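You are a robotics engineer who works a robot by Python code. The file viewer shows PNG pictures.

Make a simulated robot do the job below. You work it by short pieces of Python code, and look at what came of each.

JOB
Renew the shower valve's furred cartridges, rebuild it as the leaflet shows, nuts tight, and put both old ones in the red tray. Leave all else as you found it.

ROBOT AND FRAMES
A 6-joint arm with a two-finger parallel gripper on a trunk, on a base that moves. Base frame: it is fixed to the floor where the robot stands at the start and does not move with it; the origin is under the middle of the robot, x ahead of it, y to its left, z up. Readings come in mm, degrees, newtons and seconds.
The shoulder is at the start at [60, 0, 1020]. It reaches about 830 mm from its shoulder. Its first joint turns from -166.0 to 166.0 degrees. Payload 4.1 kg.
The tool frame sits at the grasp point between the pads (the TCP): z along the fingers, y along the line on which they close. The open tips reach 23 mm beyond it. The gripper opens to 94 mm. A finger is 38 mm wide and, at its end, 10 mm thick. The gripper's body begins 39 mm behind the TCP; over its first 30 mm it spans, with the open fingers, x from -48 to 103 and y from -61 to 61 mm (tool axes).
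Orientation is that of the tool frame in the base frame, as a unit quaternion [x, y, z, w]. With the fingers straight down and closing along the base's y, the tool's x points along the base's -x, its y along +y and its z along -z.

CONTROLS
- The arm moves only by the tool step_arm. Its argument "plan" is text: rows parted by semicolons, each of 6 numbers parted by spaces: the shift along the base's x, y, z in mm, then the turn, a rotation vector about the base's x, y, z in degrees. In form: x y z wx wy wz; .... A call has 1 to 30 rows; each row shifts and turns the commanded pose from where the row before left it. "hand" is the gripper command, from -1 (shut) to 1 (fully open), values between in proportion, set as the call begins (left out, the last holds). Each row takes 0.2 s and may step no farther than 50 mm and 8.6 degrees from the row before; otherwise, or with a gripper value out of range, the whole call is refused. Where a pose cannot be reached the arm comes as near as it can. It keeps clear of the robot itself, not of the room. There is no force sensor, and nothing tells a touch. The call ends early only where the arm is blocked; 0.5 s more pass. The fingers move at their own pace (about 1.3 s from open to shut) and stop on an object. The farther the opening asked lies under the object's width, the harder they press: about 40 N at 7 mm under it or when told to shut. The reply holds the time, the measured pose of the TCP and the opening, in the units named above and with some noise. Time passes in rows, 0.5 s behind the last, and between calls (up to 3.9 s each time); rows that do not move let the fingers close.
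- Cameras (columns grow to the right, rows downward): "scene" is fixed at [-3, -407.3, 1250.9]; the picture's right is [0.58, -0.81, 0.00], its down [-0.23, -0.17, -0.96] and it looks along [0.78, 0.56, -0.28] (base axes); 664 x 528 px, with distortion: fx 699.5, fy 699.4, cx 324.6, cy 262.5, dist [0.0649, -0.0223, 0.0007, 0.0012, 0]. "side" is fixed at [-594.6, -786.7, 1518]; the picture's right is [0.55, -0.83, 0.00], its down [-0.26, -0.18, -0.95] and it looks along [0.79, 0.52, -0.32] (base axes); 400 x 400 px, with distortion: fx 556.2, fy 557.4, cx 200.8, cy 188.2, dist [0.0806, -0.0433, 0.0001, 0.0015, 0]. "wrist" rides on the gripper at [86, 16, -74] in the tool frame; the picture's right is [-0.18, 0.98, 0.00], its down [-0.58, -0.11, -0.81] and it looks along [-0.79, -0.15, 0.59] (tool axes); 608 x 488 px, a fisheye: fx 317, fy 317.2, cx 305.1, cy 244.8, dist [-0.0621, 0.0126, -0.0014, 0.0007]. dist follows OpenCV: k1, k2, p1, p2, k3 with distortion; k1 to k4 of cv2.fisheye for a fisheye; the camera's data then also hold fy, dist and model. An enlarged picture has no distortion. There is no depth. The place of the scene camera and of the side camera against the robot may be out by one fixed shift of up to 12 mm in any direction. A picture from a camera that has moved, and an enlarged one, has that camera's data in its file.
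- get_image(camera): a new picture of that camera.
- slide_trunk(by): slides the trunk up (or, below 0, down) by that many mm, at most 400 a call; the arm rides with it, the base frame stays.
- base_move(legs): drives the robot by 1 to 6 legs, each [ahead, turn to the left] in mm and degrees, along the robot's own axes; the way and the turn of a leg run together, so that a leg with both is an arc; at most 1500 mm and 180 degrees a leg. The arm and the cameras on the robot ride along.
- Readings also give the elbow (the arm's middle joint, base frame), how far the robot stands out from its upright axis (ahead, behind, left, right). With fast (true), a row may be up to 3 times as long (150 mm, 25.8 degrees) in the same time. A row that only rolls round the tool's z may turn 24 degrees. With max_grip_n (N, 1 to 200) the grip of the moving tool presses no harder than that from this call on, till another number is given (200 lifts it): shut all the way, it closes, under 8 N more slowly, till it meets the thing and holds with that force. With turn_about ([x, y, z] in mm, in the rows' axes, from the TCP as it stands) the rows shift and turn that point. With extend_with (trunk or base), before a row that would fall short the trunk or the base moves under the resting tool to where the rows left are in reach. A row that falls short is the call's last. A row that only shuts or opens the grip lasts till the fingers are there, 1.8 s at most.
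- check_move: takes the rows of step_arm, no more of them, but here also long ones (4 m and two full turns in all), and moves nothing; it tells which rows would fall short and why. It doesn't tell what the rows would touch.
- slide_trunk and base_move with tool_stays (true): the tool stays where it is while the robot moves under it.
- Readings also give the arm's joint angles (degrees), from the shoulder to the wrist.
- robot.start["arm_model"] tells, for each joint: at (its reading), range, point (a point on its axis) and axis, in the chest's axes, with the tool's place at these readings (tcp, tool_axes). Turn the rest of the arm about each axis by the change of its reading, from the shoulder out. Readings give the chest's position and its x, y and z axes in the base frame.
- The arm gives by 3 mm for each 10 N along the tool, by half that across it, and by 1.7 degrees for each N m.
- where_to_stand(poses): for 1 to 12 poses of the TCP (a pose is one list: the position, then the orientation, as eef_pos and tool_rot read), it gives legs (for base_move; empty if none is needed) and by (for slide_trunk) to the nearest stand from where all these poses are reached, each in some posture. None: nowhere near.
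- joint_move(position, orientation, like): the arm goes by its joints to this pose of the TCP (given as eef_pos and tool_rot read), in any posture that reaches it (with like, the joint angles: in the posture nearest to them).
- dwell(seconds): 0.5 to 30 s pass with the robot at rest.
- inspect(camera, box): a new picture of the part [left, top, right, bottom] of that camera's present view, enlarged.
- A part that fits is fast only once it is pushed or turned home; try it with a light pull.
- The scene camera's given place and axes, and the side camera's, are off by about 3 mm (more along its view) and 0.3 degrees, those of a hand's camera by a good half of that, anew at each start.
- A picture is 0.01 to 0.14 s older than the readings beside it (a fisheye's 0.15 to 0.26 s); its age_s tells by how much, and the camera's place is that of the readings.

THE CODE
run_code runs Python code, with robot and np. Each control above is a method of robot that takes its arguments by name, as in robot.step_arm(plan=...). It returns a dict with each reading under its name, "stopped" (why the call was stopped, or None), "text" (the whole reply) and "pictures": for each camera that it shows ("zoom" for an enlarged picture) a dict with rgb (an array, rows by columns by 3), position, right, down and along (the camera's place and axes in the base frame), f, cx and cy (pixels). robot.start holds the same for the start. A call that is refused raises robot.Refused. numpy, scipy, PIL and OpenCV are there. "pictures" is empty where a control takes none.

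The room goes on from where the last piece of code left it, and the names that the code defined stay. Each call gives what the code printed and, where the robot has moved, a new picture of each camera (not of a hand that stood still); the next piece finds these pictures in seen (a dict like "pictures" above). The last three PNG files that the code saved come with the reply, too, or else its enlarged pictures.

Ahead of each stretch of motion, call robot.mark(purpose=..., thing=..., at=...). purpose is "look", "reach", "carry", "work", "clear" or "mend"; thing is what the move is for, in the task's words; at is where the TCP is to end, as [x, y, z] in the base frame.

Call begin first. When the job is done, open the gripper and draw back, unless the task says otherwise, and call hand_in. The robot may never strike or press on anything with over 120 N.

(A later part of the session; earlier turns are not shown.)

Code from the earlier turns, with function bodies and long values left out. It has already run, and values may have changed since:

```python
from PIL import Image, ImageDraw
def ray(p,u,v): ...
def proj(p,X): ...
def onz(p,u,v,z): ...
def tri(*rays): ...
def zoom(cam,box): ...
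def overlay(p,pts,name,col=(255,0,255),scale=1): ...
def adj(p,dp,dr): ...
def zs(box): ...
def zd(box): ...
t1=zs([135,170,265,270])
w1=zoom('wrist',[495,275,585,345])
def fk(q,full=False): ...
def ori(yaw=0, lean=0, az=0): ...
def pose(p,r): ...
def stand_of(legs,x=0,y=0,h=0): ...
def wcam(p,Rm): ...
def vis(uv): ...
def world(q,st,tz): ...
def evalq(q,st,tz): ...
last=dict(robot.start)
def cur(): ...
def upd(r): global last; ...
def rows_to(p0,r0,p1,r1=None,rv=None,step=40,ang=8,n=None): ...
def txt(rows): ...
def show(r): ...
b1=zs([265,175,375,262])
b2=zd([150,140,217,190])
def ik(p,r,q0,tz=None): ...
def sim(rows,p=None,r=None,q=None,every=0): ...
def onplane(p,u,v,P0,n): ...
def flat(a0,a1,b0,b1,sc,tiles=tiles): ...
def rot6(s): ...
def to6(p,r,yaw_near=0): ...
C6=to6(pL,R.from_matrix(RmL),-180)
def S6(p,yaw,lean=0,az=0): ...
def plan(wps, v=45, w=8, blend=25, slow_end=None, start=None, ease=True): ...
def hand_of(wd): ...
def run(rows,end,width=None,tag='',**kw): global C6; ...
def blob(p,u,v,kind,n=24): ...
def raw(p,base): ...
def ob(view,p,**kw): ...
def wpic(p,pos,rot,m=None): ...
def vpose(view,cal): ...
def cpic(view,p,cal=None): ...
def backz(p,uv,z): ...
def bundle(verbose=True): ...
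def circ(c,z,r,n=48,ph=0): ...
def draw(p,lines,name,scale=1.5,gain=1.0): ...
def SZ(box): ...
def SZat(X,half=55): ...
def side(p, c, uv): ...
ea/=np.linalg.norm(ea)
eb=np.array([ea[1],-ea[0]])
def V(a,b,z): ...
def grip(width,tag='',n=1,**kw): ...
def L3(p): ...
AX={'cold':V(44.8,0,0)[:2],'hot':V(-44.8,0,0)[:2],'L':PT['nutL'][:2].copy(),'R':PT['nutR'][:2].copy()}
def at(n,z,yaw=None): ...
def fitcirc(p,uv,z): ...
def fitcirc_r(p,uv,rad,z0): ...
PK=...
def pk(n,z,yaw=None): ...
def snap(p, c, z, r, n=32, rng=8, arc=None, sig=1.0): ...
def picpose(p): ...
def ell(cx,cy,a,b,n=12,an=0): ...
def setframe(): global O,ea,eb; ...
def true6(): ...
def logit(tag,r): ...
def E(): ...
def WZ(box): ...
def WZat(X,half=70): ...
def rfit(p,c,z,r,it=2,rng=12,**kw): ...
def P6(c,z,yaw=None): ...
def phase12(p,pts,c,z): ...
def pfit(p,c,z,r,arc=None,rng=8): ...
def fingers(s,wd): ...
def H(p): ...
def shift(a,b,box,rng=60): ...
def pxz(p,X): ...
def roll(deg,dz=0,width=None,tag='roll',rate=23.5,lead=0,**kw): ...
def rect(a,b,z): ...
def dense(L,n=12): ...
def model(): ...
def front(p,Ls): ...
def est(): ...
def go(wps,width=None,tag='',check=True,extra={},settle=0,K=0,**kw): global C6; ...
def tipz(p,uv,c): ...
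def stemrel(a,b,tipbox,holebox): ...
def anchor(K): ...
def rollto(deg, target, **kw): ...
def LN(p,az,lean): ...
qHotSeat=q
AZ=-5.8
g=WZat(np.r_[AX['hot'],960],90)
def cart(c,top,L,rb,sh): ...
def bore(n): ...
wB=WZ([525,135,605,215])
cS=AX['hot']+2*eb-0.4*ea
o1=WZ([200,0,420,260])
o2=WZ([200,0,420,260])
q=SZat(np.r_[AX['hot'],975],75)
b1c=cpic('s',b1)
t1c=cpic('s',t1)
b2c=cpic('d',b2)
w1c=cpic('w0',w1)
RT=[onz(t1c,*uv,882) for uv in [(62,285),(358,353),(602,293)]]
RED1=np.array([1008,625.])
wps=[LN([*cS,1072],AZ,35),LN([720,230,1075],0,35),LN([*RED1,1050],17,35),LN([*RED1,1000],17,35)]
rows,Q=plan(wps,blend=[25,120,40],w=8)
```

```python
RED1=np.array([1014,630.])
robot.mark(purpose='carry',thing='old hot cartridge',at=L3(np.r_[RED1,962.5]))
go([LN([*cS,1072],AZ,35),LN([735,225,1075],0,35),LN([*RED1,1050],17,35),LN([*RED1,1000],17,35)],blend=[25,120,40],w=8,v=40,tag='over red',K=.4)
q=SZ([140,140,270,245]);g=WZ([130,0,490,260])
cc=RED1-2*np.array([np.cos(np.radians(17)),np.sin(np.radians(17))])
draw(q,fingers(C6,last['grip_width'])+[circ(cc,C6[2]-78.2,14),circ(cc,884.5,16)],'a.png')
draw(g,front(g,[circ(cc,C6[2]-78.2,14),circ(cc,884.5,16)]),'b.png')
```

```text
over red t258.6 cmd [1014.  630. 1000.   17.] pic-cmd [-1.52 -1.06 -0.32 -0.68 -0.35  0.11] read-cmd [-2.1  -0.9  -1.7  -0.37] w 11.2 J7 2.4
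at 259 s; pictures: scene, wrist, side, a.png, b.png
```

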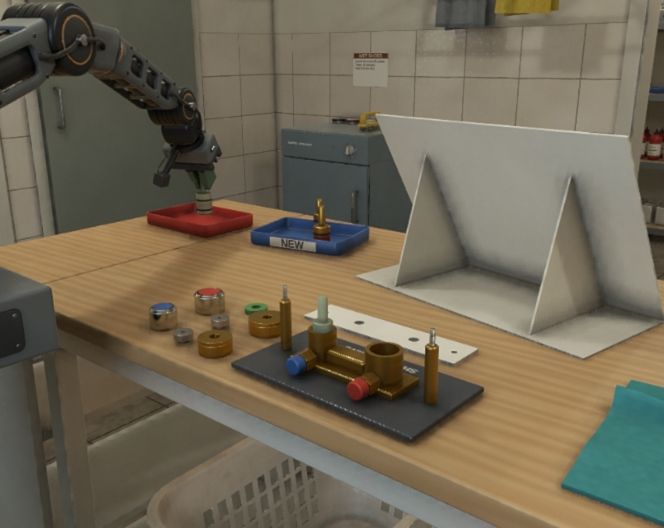

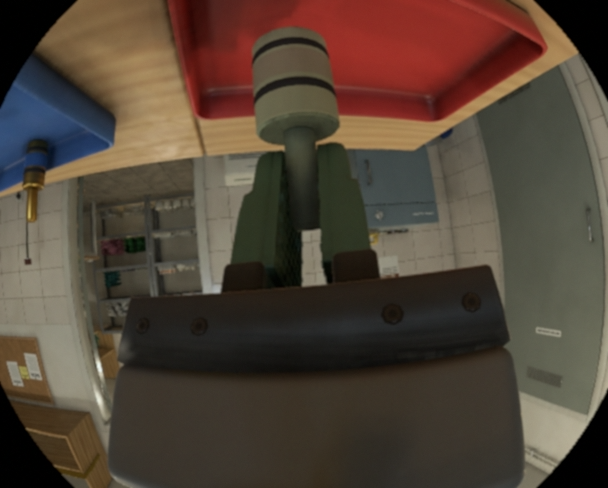

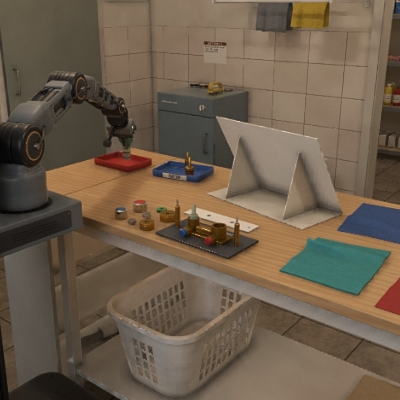

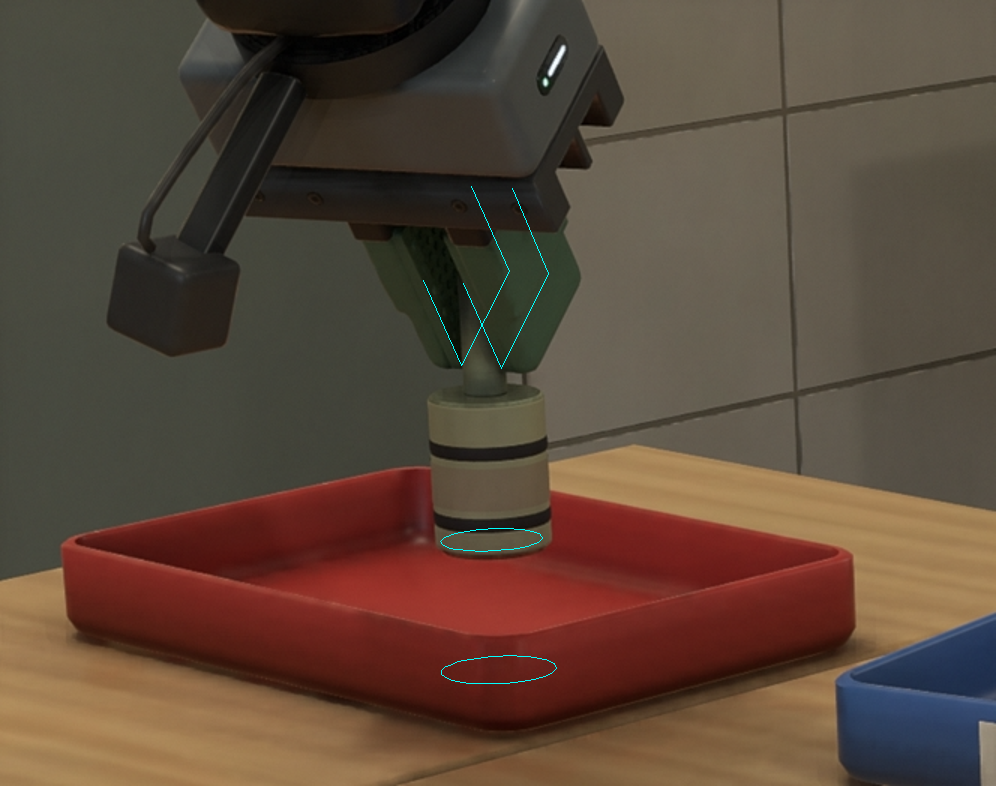

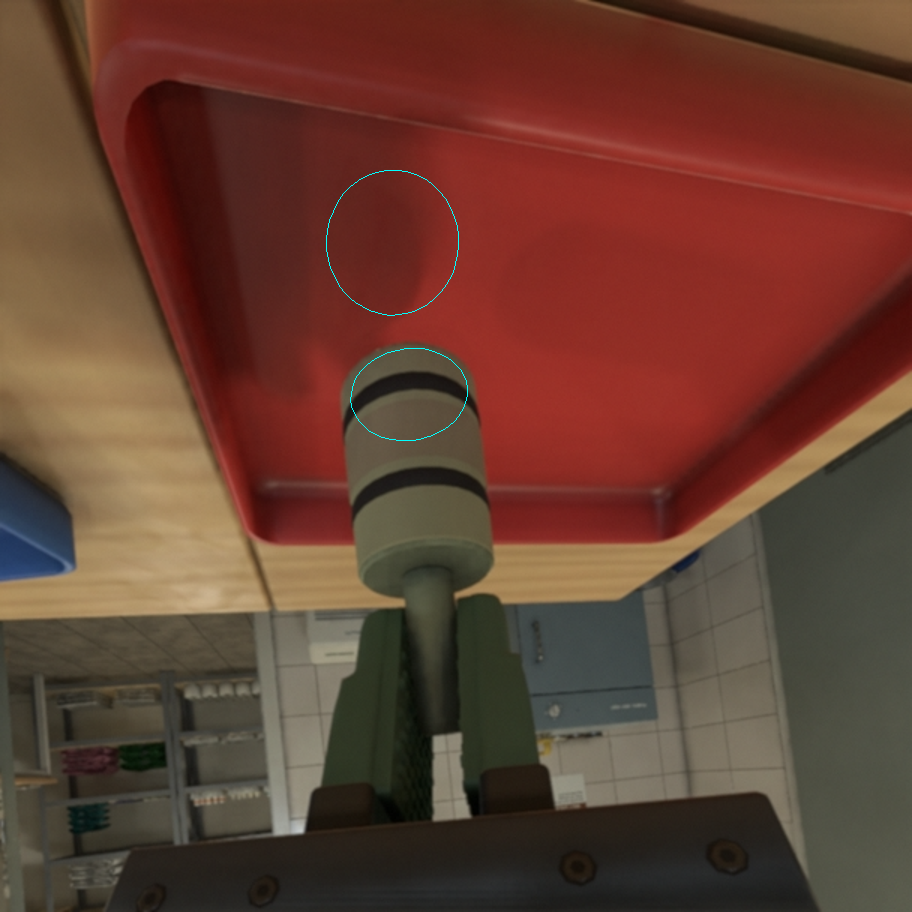

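```python
wC=WZ([0,130,90,230])
go([LN([*RED1,962.8],17,35)],tag='set',slow_end=4)
a1=SZ([160,170,250,240])
robot.mark(purpose='clear',thing='old hot cartridge',at=L3(np.r_[RED1,1010]))
grip(36,'open');a2=SZ([160,170,250,240]);wC2=WZ([0,130,90,260])
Image.fromarray(np.hstack([a1['rgb'],a2['rgb']])).save('a.png')
draw(wC,front(wC,cart((1113,406.5),958.2,73.7,11.8,29.7)),'b.png');draw(wC2,front(wC2,cart((1113,406.5),958.2,73.7,11.8,29.7)),'c.png')
```

```text
set t259.6 cmd [1014.   630.   962.8   17. ] pic-cmd [-0.8  -0.17  1.37 -0.44 -0.24 -0.21] read-cmd [-0.4   1.    1.   -0.48] w 11.2 J7 2.7
open t260.5 cmd [1014.   630.   962.8   17. ] pic-cmd [ 0.01 -0.35 -0.45 -0.55 -0.12 -0.19] read-cmd [-0.9   1.6  -1.6  -0.48] w 36.1 J7 2.7
at 261 s; pictures: scene, wrist, side, a.png, b.png, c.png
```

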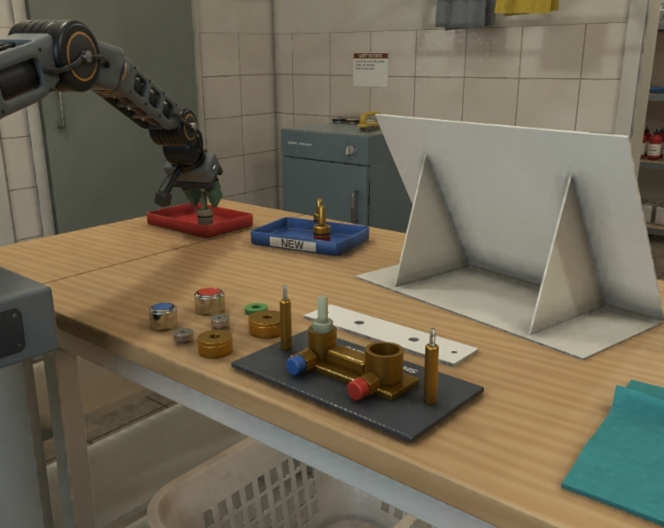

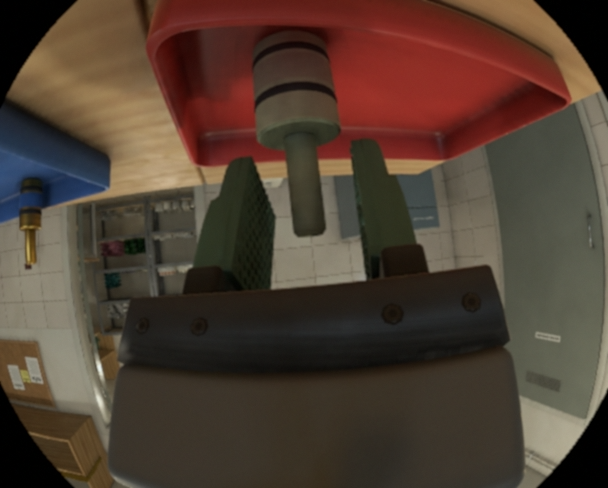

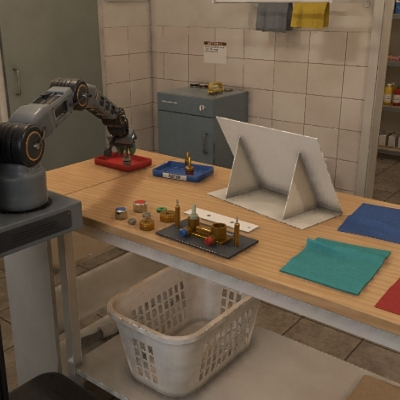

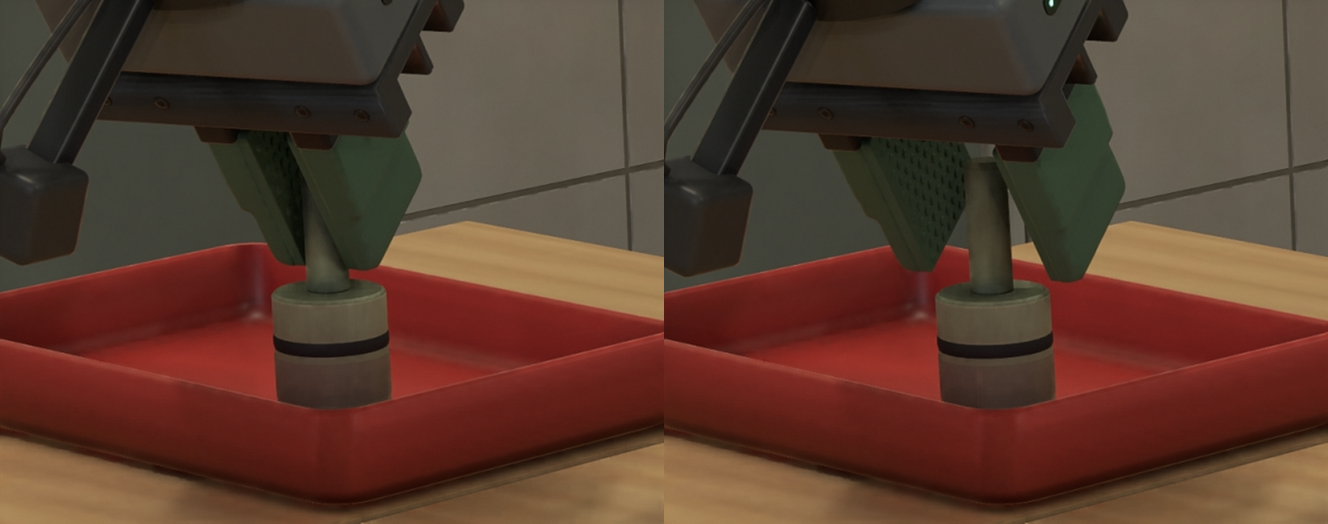

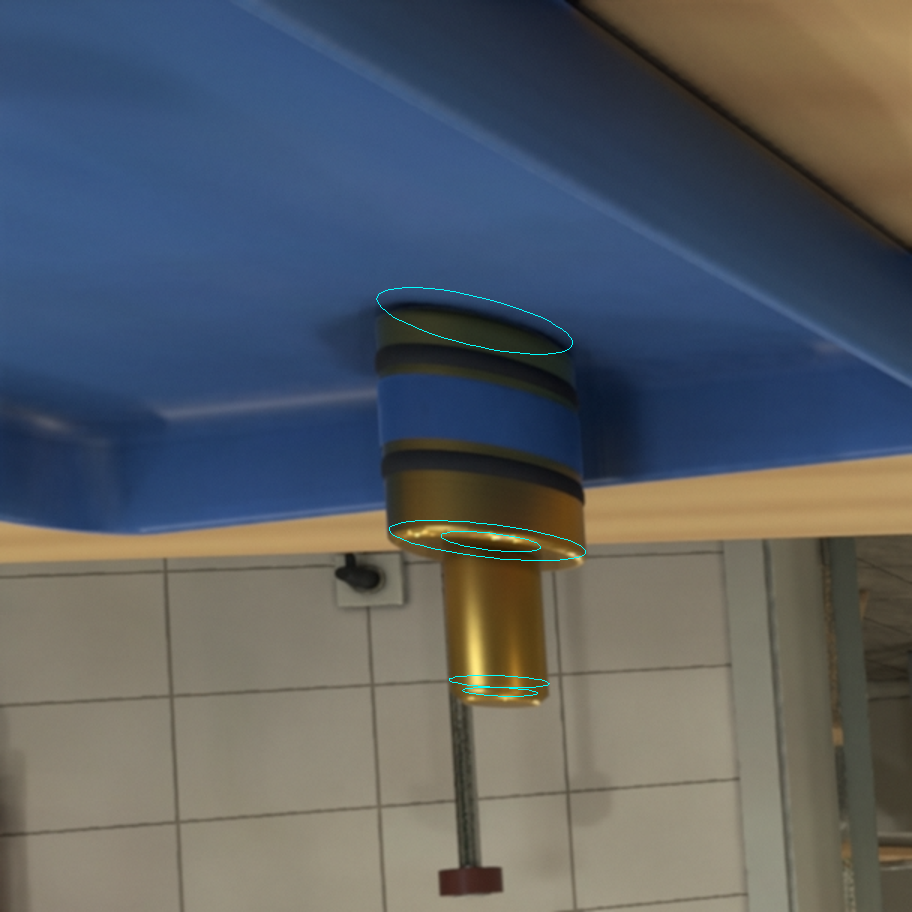

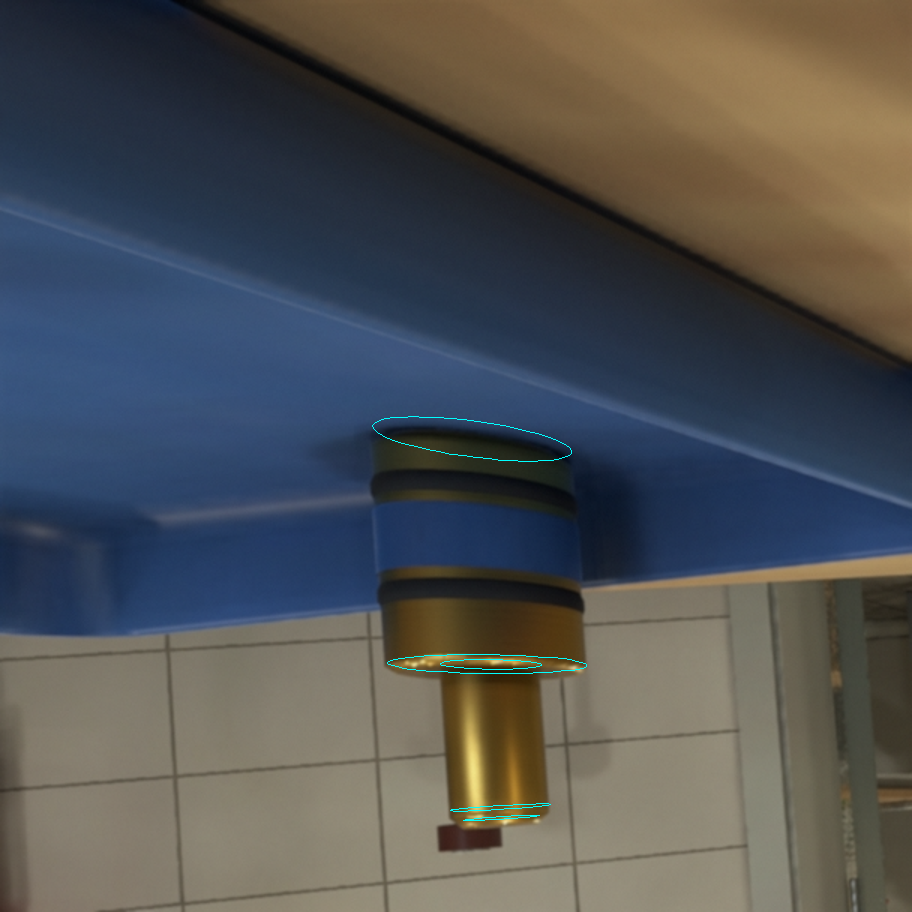

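```python
NH=np.array([1032,342.5]);NC=np.array([1113,406.3])
robot.mark(purpose='reach',thing='new hot cartridge',at=L3(np.r_[NH+2*eb,964.5]))
go([LN([*(RED1-[3,1]),1025],17,35),LN([*(NH+2*eb),1030],AZ,35),LN([*(NH+2*eb),1004],AZ,35)],blend=[18,15],settle=1,K=.4,tag='pre new hot')
g=WZat(np.r_[NH,935],90);draw(g,cart(NH,967.7,81.7,15.8,37.7),'a.png',gain=1.3);gNH=g
q=SZat(np.r_[NH,950],55);draw(q,fingers(C6,last['grip_width'])+cart(NH,966.7,81.7,15.8,37.7),'b.png')
```

```text
pre new hot t263.4 cmd [1033.99  342.29 1004.     -5.8 ] pic-cmd [-0.74 -0.27 -1.07 -0.28 -0.04  0.18] read-cmd [-1.79  0.31 -1.2  -0.09] w 36.1 J7 0.9
at 263 s; pictures: scene, wrist, side, a.png, b.png
```

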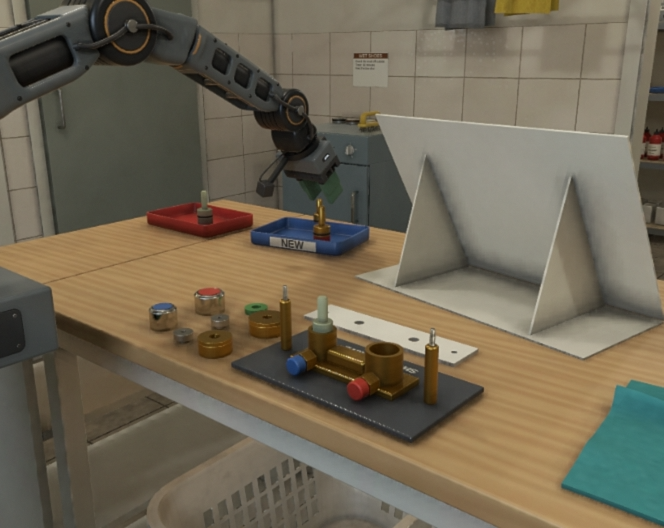

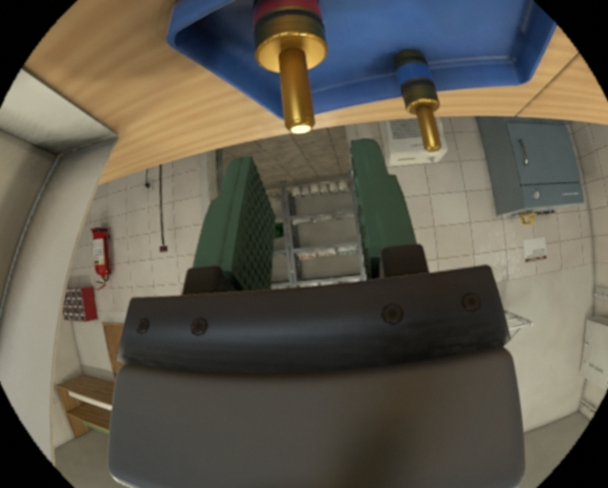

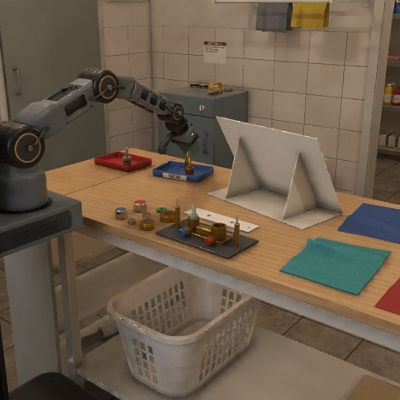

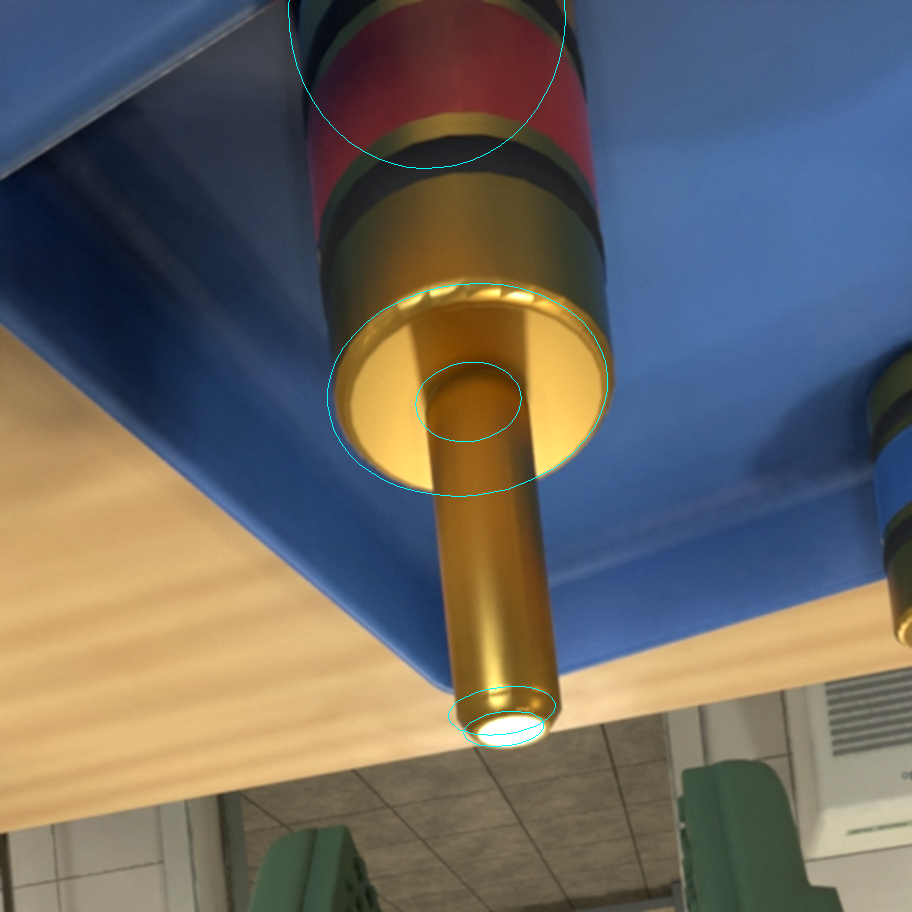

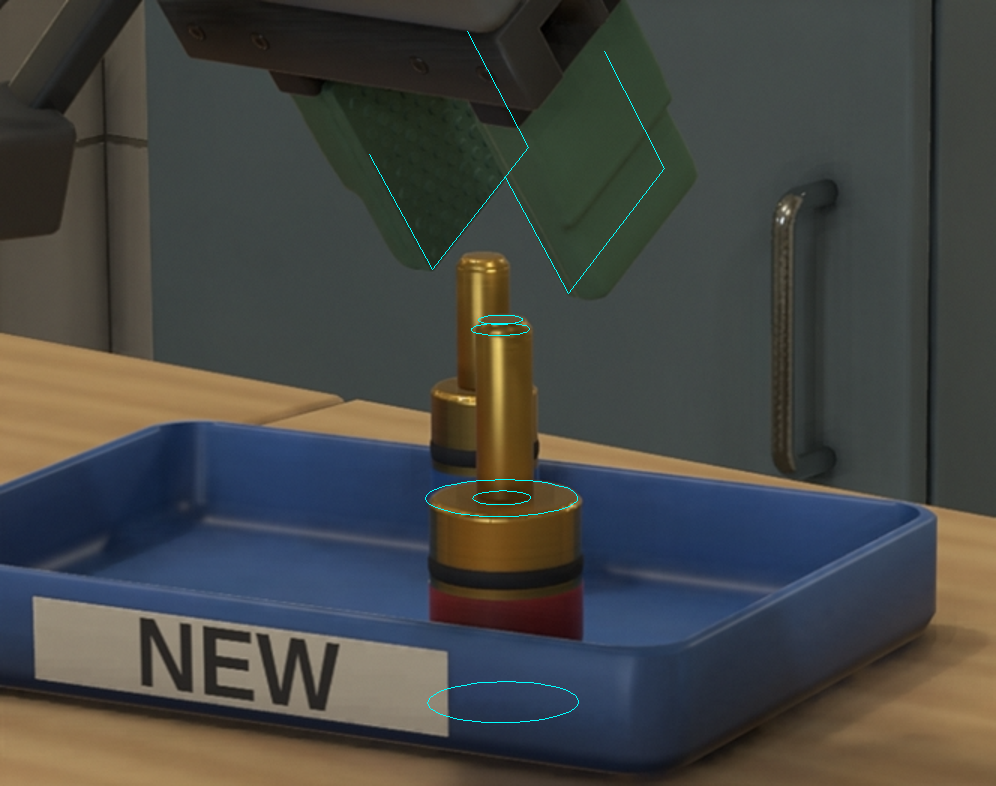

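```python
NH=np.array([1034,343.1]);cN=NH+2*eb
go([LN([*cN,964.3],AZ,35)],tag='down',slow_end=6)
grip(0,'shut');o3=WZ([200,0,420,260])
robot.mark(purpose='carry',thing='new hot cartridge',at=L3(np.r_[cS,977.5]))
go([LN([*cN,1045],AZ,35),LN([735,225,1075],AZ,35),LN([*cS,1075],AZ,35),LN([*cS,1019],AZ,35)],blend=[35,120,25],v=40,slow_end=6,settle=1,K=.3,tag='over bore')
o4=WZ([200,0,420,260]);q=SZat(np.r_[AX['hot'],955],50)
Image.fromarray(np.hstack([o2['rgb'],o4['rgb']])).save('a.png')
draw(q,[circ(C6[:2]-2*eb,C6[2]-78.2+44,15.8),circ(C6[:2]-2*eb,C6[2]-78.2+2,15.8)]+bore('hot'),'b.png',gain=1.3)
g=WZ([220,0,360,150]);draw(g,[circ(C6[:2]-2*eb,C6[2]-78.2+44,15.8),circ(C6[:2]-2*eb,C6[2]-78.2+2,15.8)]+bore('hot'),'c.png',gain=1.3)
```

```text
down t264.5 cmd [1035.99  342.89  964.3    -5.8 ] pic-cmd [-2.15  0.04 -1.23 -0.34 -0.04  0.1 ] read-cmd [-1.29 -0.19 -2.4  -0.09] w 36.1 J7 1.2
shut t265.7 cmd [1035.99  342.89  964.3    -5.8 ] pic-cmd [-1.94  0.26 -1.08 -0.34 -0.03  0.08] read-cmd [-1.19  0.01 -2.2  -0.21] w 11.4 J7 1.2
over bore t270.6 cmd [ 604.78  -52.15 1019.     -5.8 ] pic-cmd [-0.92 -0.97 -0.34 -0.24 -0.05  0.17] read-cmd [-1.98  1.55 -0.8  -0.33] w 11.4 J7 -102.2
at 271 s; pictures: scene, wrist, side, a.png, b.png, c.png
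```

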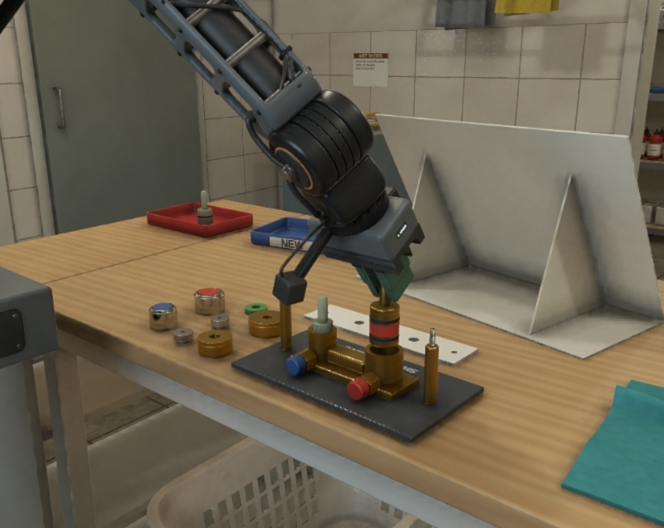

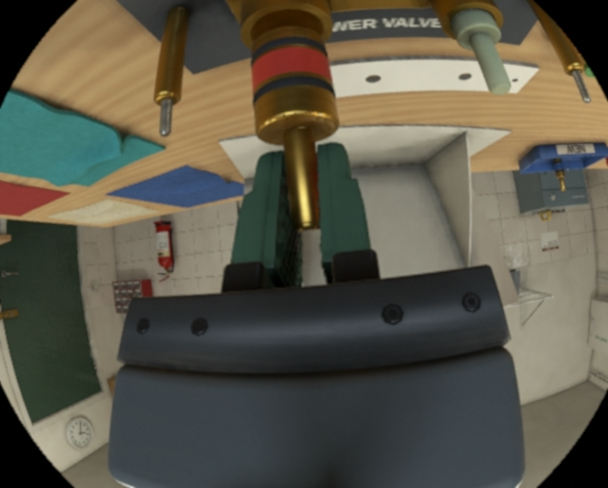

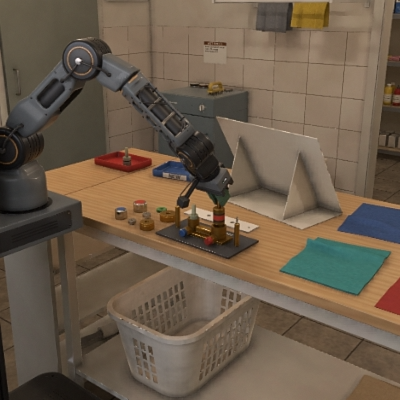

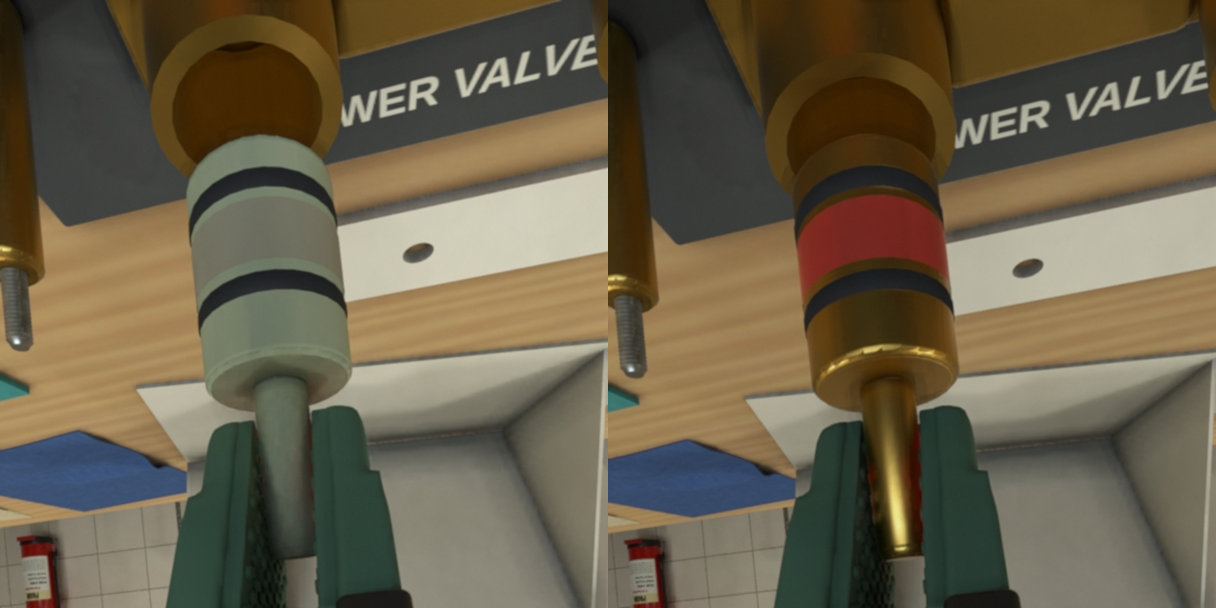

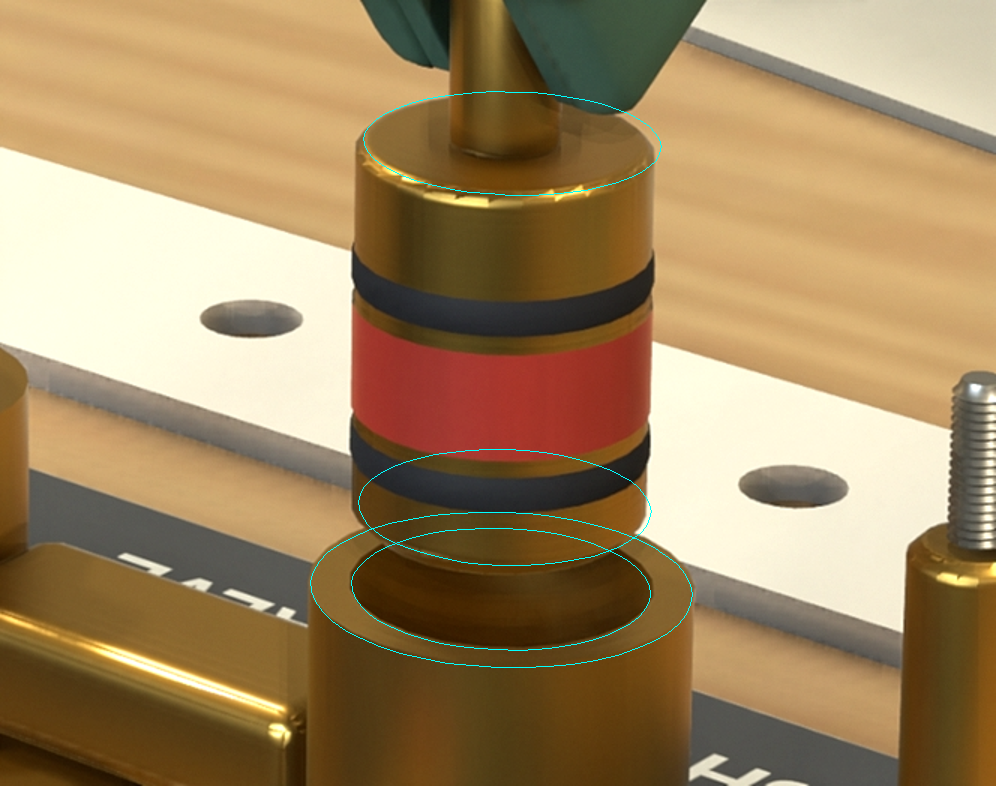

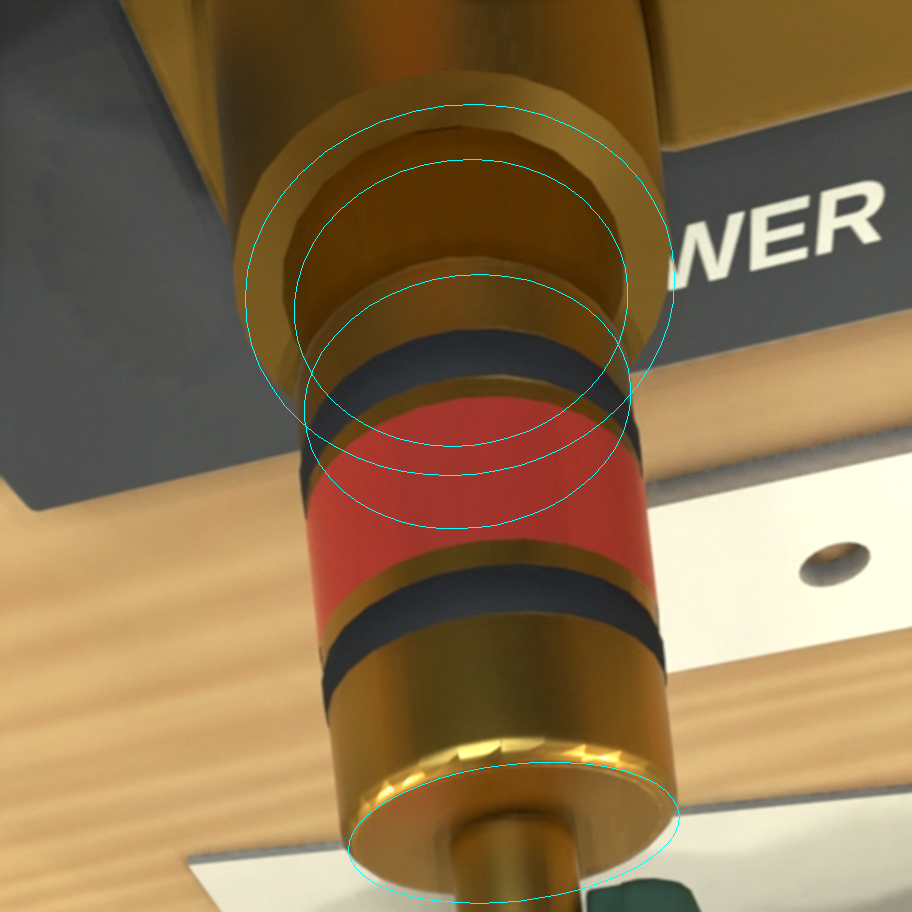

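```python
cI=C6[:2]-0.63*ea+0.15*eb
robot.mark(purpose='work',thing='new hot cartridge',at=L3(np.r_[cI,977.5]))
go([LN([*cI,1014],AZ,35),LN([*cI,973.0],AZ,35)],v=6,blend=2,tag='insert',settle=1)
o5=WZ([200,0,420,260]);q=SZat(np.r_[AX['hot']-[.15,-.3],945],50)
Image.fromarray(np.hstack([o1['rgb'],o5['rgb']])).save('a.png');Image.fromarray(np.hstack([qHotSeat['rgb'],q['rgb']])).save('b.png')
```

```text
insert t272.5 cmd [604.71 -52.75 973.    -5.8 ] pic-cmd [ 0.45  0.38  5.05 -0.27 -0.19  0.  ] read-cmd [-2.41  1.15  4.4  -0.45] w 11.4 J7 -108.2
at 273 s; pictures: scene, wrist, side, a.png, b.png
```

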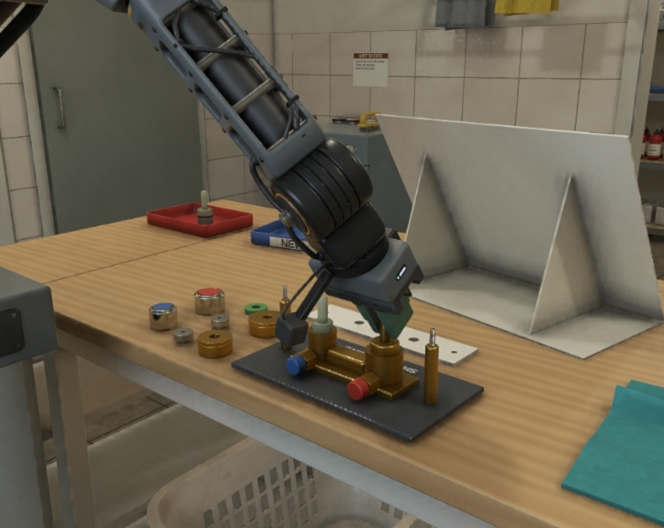

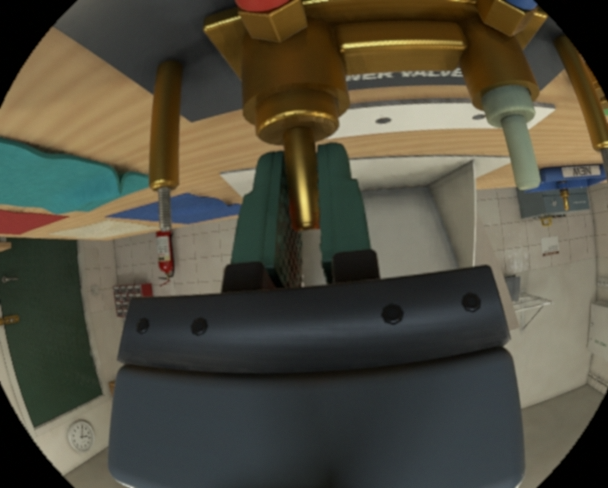

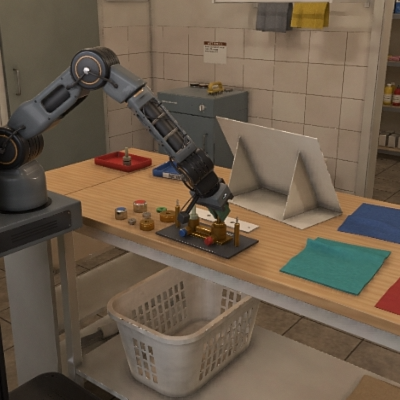

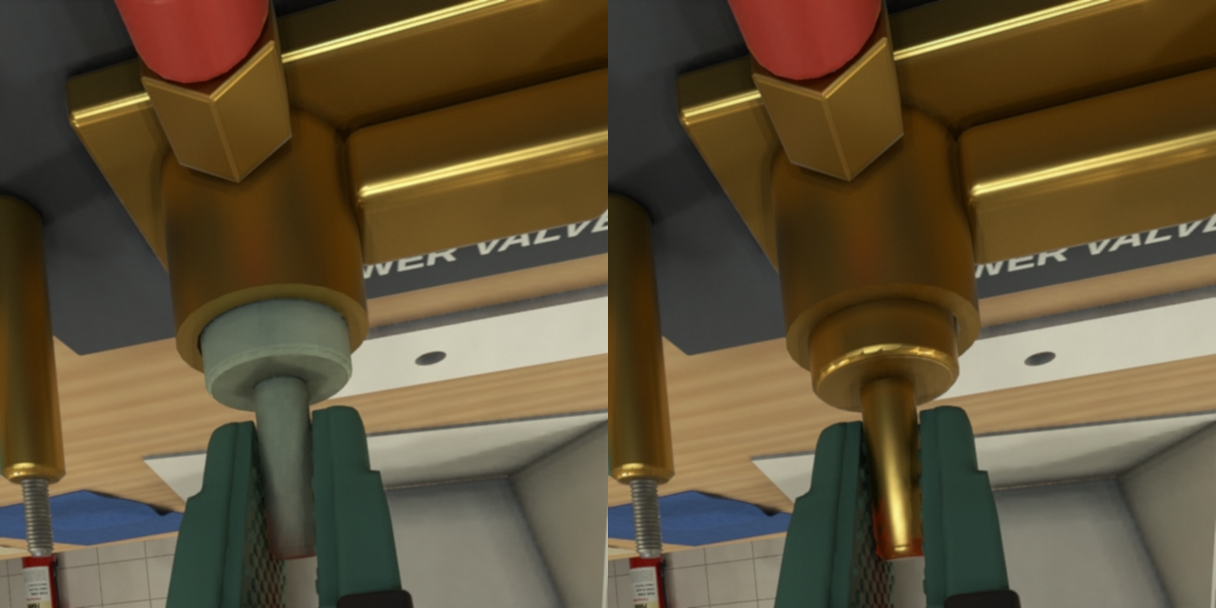

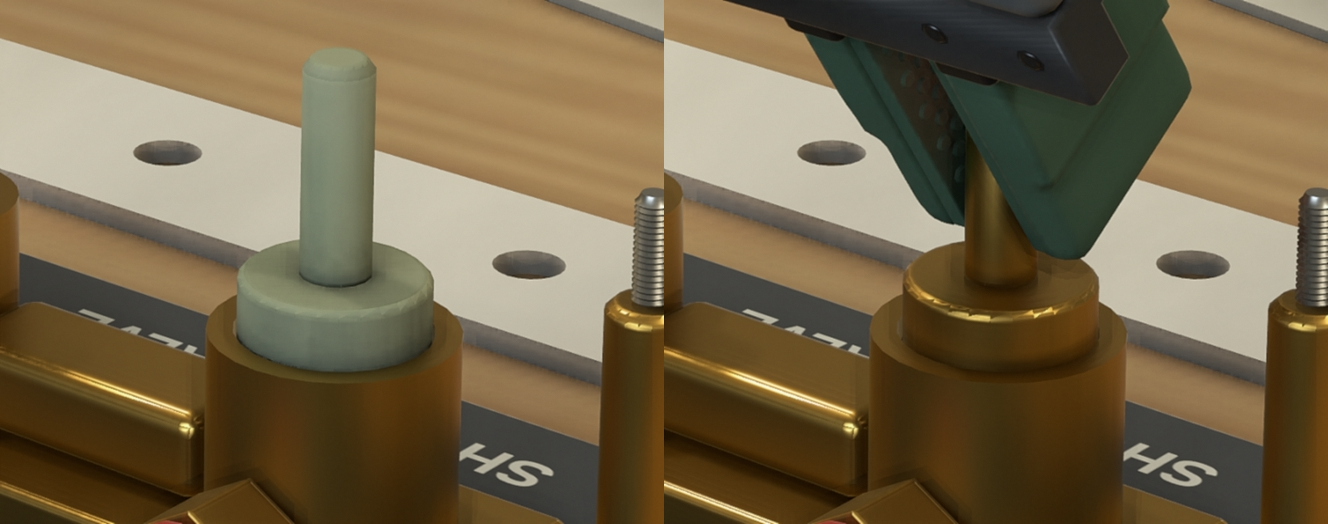

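```python
qP=q
go([LN([*cI,980.5],AZ,35)],v=3,tag='light pull',settle=1,ease=False)
q=SZat(np.r_[AX['hot']-[.15,-.3],945],50);print(shift(qP,q,(235,290,440,335),30),shift(qP,q,(250,10,400,100),30))
Image.fromarray(np.hstack([qP['rgb'],q['rgb']])).save('b.png')
```

```text
light pull t273.5 cmd [604.71 -52.75 980.5   -5.8 ] pic-cmd [-1.68 -0.51  0.95 -0.3  -0.12  0.14] read-cmd [ 0.09 -0.45 -0.6  -0.33] w 11.4 J7 -107.6
[  0.88 -12.86   0.93] [  5.03 -10.     0.67]
at 274 s; pictures: scene, wrist, side, b.png
```

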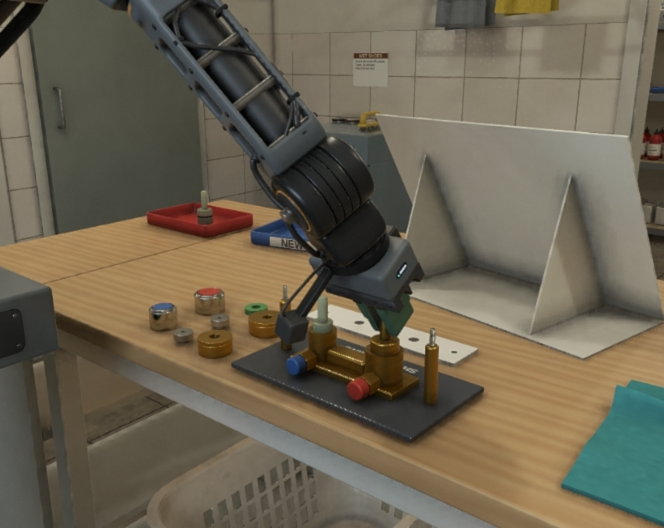

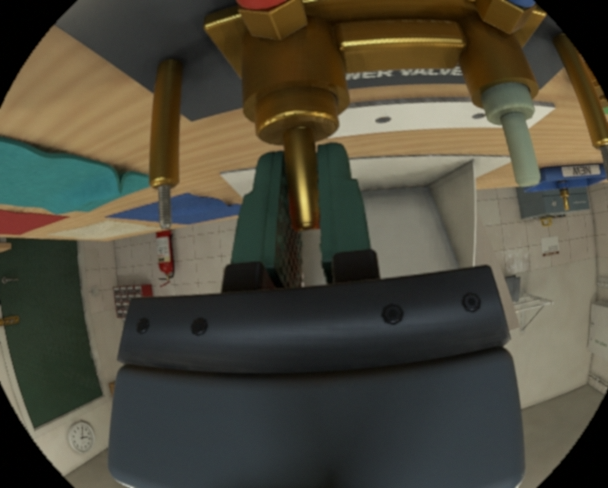

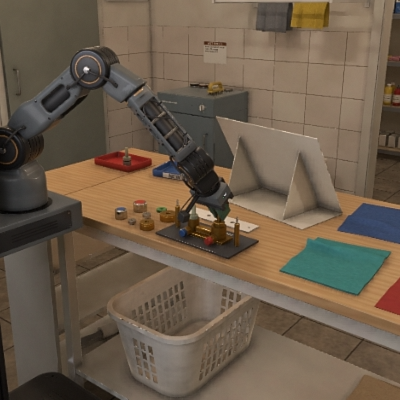

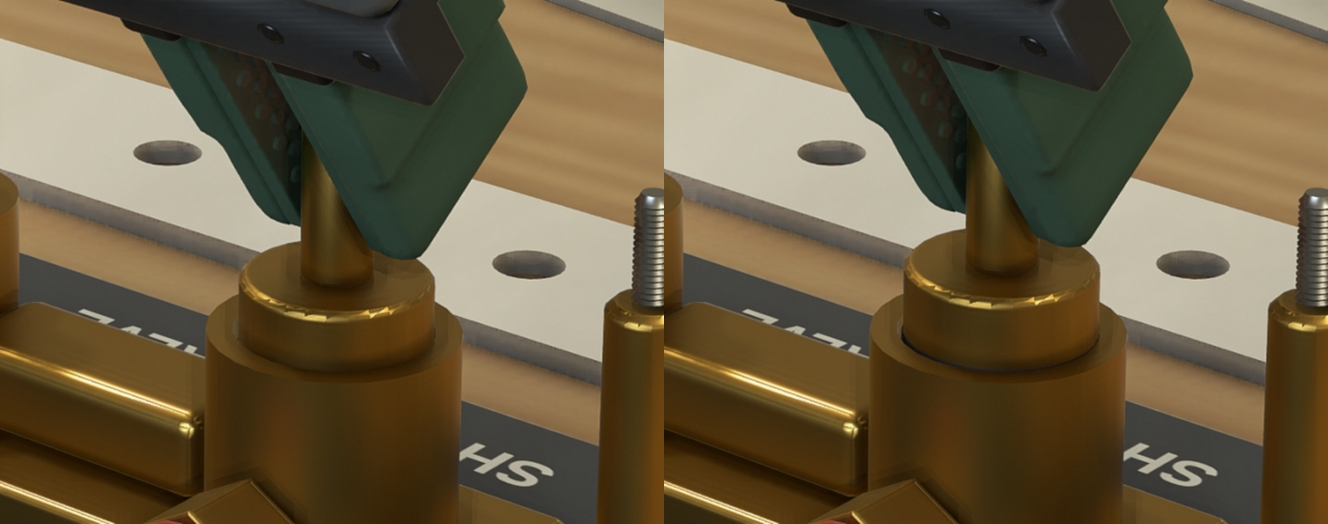

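```python
go([LN([*cI,973.5],AZ,35)],v=4,tag='seat',ease=False)
robot.mark(purpose='clear',thing='new hot cartridge',at=L3(np.r_[cI,1020]))
go([LN([*cI,978],AZ,35)],v=3,tag='ease',ease=False,width=32)
LC=56
# lowest pad corner, relative to the TCP, at this lean
rad=23*np.sin(np.radians(LC))-19*np.cos(np.radians(LC));zc=-23*np.cos(np.radians(LC))-19*np.sin(np.radians(LC));print(rad,zc)
LO=40;print(23*np.sin(np.radians(LO))-19*np.cos(np.radians(LO)),-23*np.cos(np.radians(LO))-19*np.sin(np.radians(LO)))
cS2=AX['cold']+0*eb
robot.mark(purpose='reach',thing='old cold cartridge',at=L3(np.r_[cS2,976]))
go([LN([*cI,1028],AZ,35),LN([*cS2,1028],AZ,LO),LN([*cS2,1008],AZ,LO)],blend=[12,10],tag='pre old cold',settle=1,K=.4)
q=SZat(np.r_[AX['hot']-[.15,-.3],945],50);Image.fromarray(np.hstack([qHotSeat['rgb'],q['rgb']])).save('a.png')
g=WZat(np.r_[AX['cold'],955],80);draw(g,cart(AX['cold'],973,40,11.8,29.7)+bore('cold'),'b.png',gain=1.3)
q=SZat(np.r_[AX['cold'],975],65);draw(q,fingers(C6,last['grip_width'])+[circ(AX['cold'],973,4.5)],'c.png')
```

```text
seat t274.1 cmd [604.71 -52.75 973.5   -5.8 ] pic-cmd [-0.05  0.97  4.13 -0.34 -0.08 -0.02] read-cmd [-1.31  1.35  3.7  -0.33] w 11.4 J7 -108.2
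ease t275.0 cmd [604.71 -52.75 978.    -5.8 ] pic-cmd [-0.16  0.77 -0.44 -0.35 -0.04  0.01] read-cmd [-1.41  1.05 -0.8  -0.33] w 32.2 J7 -108.3
8.443199002821773 -28.61315065837297
0.22927060352981954 -29.83198677578074
pre old cold t276.8 cmd [ 612.07   37.73 1008.     -5.8 ] pic-cmd [ 0.58  0.4   0.12 -0.21 -0.13  0.05] read-cmd [-1.07 -1.43 -1.4  -0.05] w 32.2 J7 -124.3
at 277 s; pictures: scene, wrist, side, a.png, b.png, c.png
```

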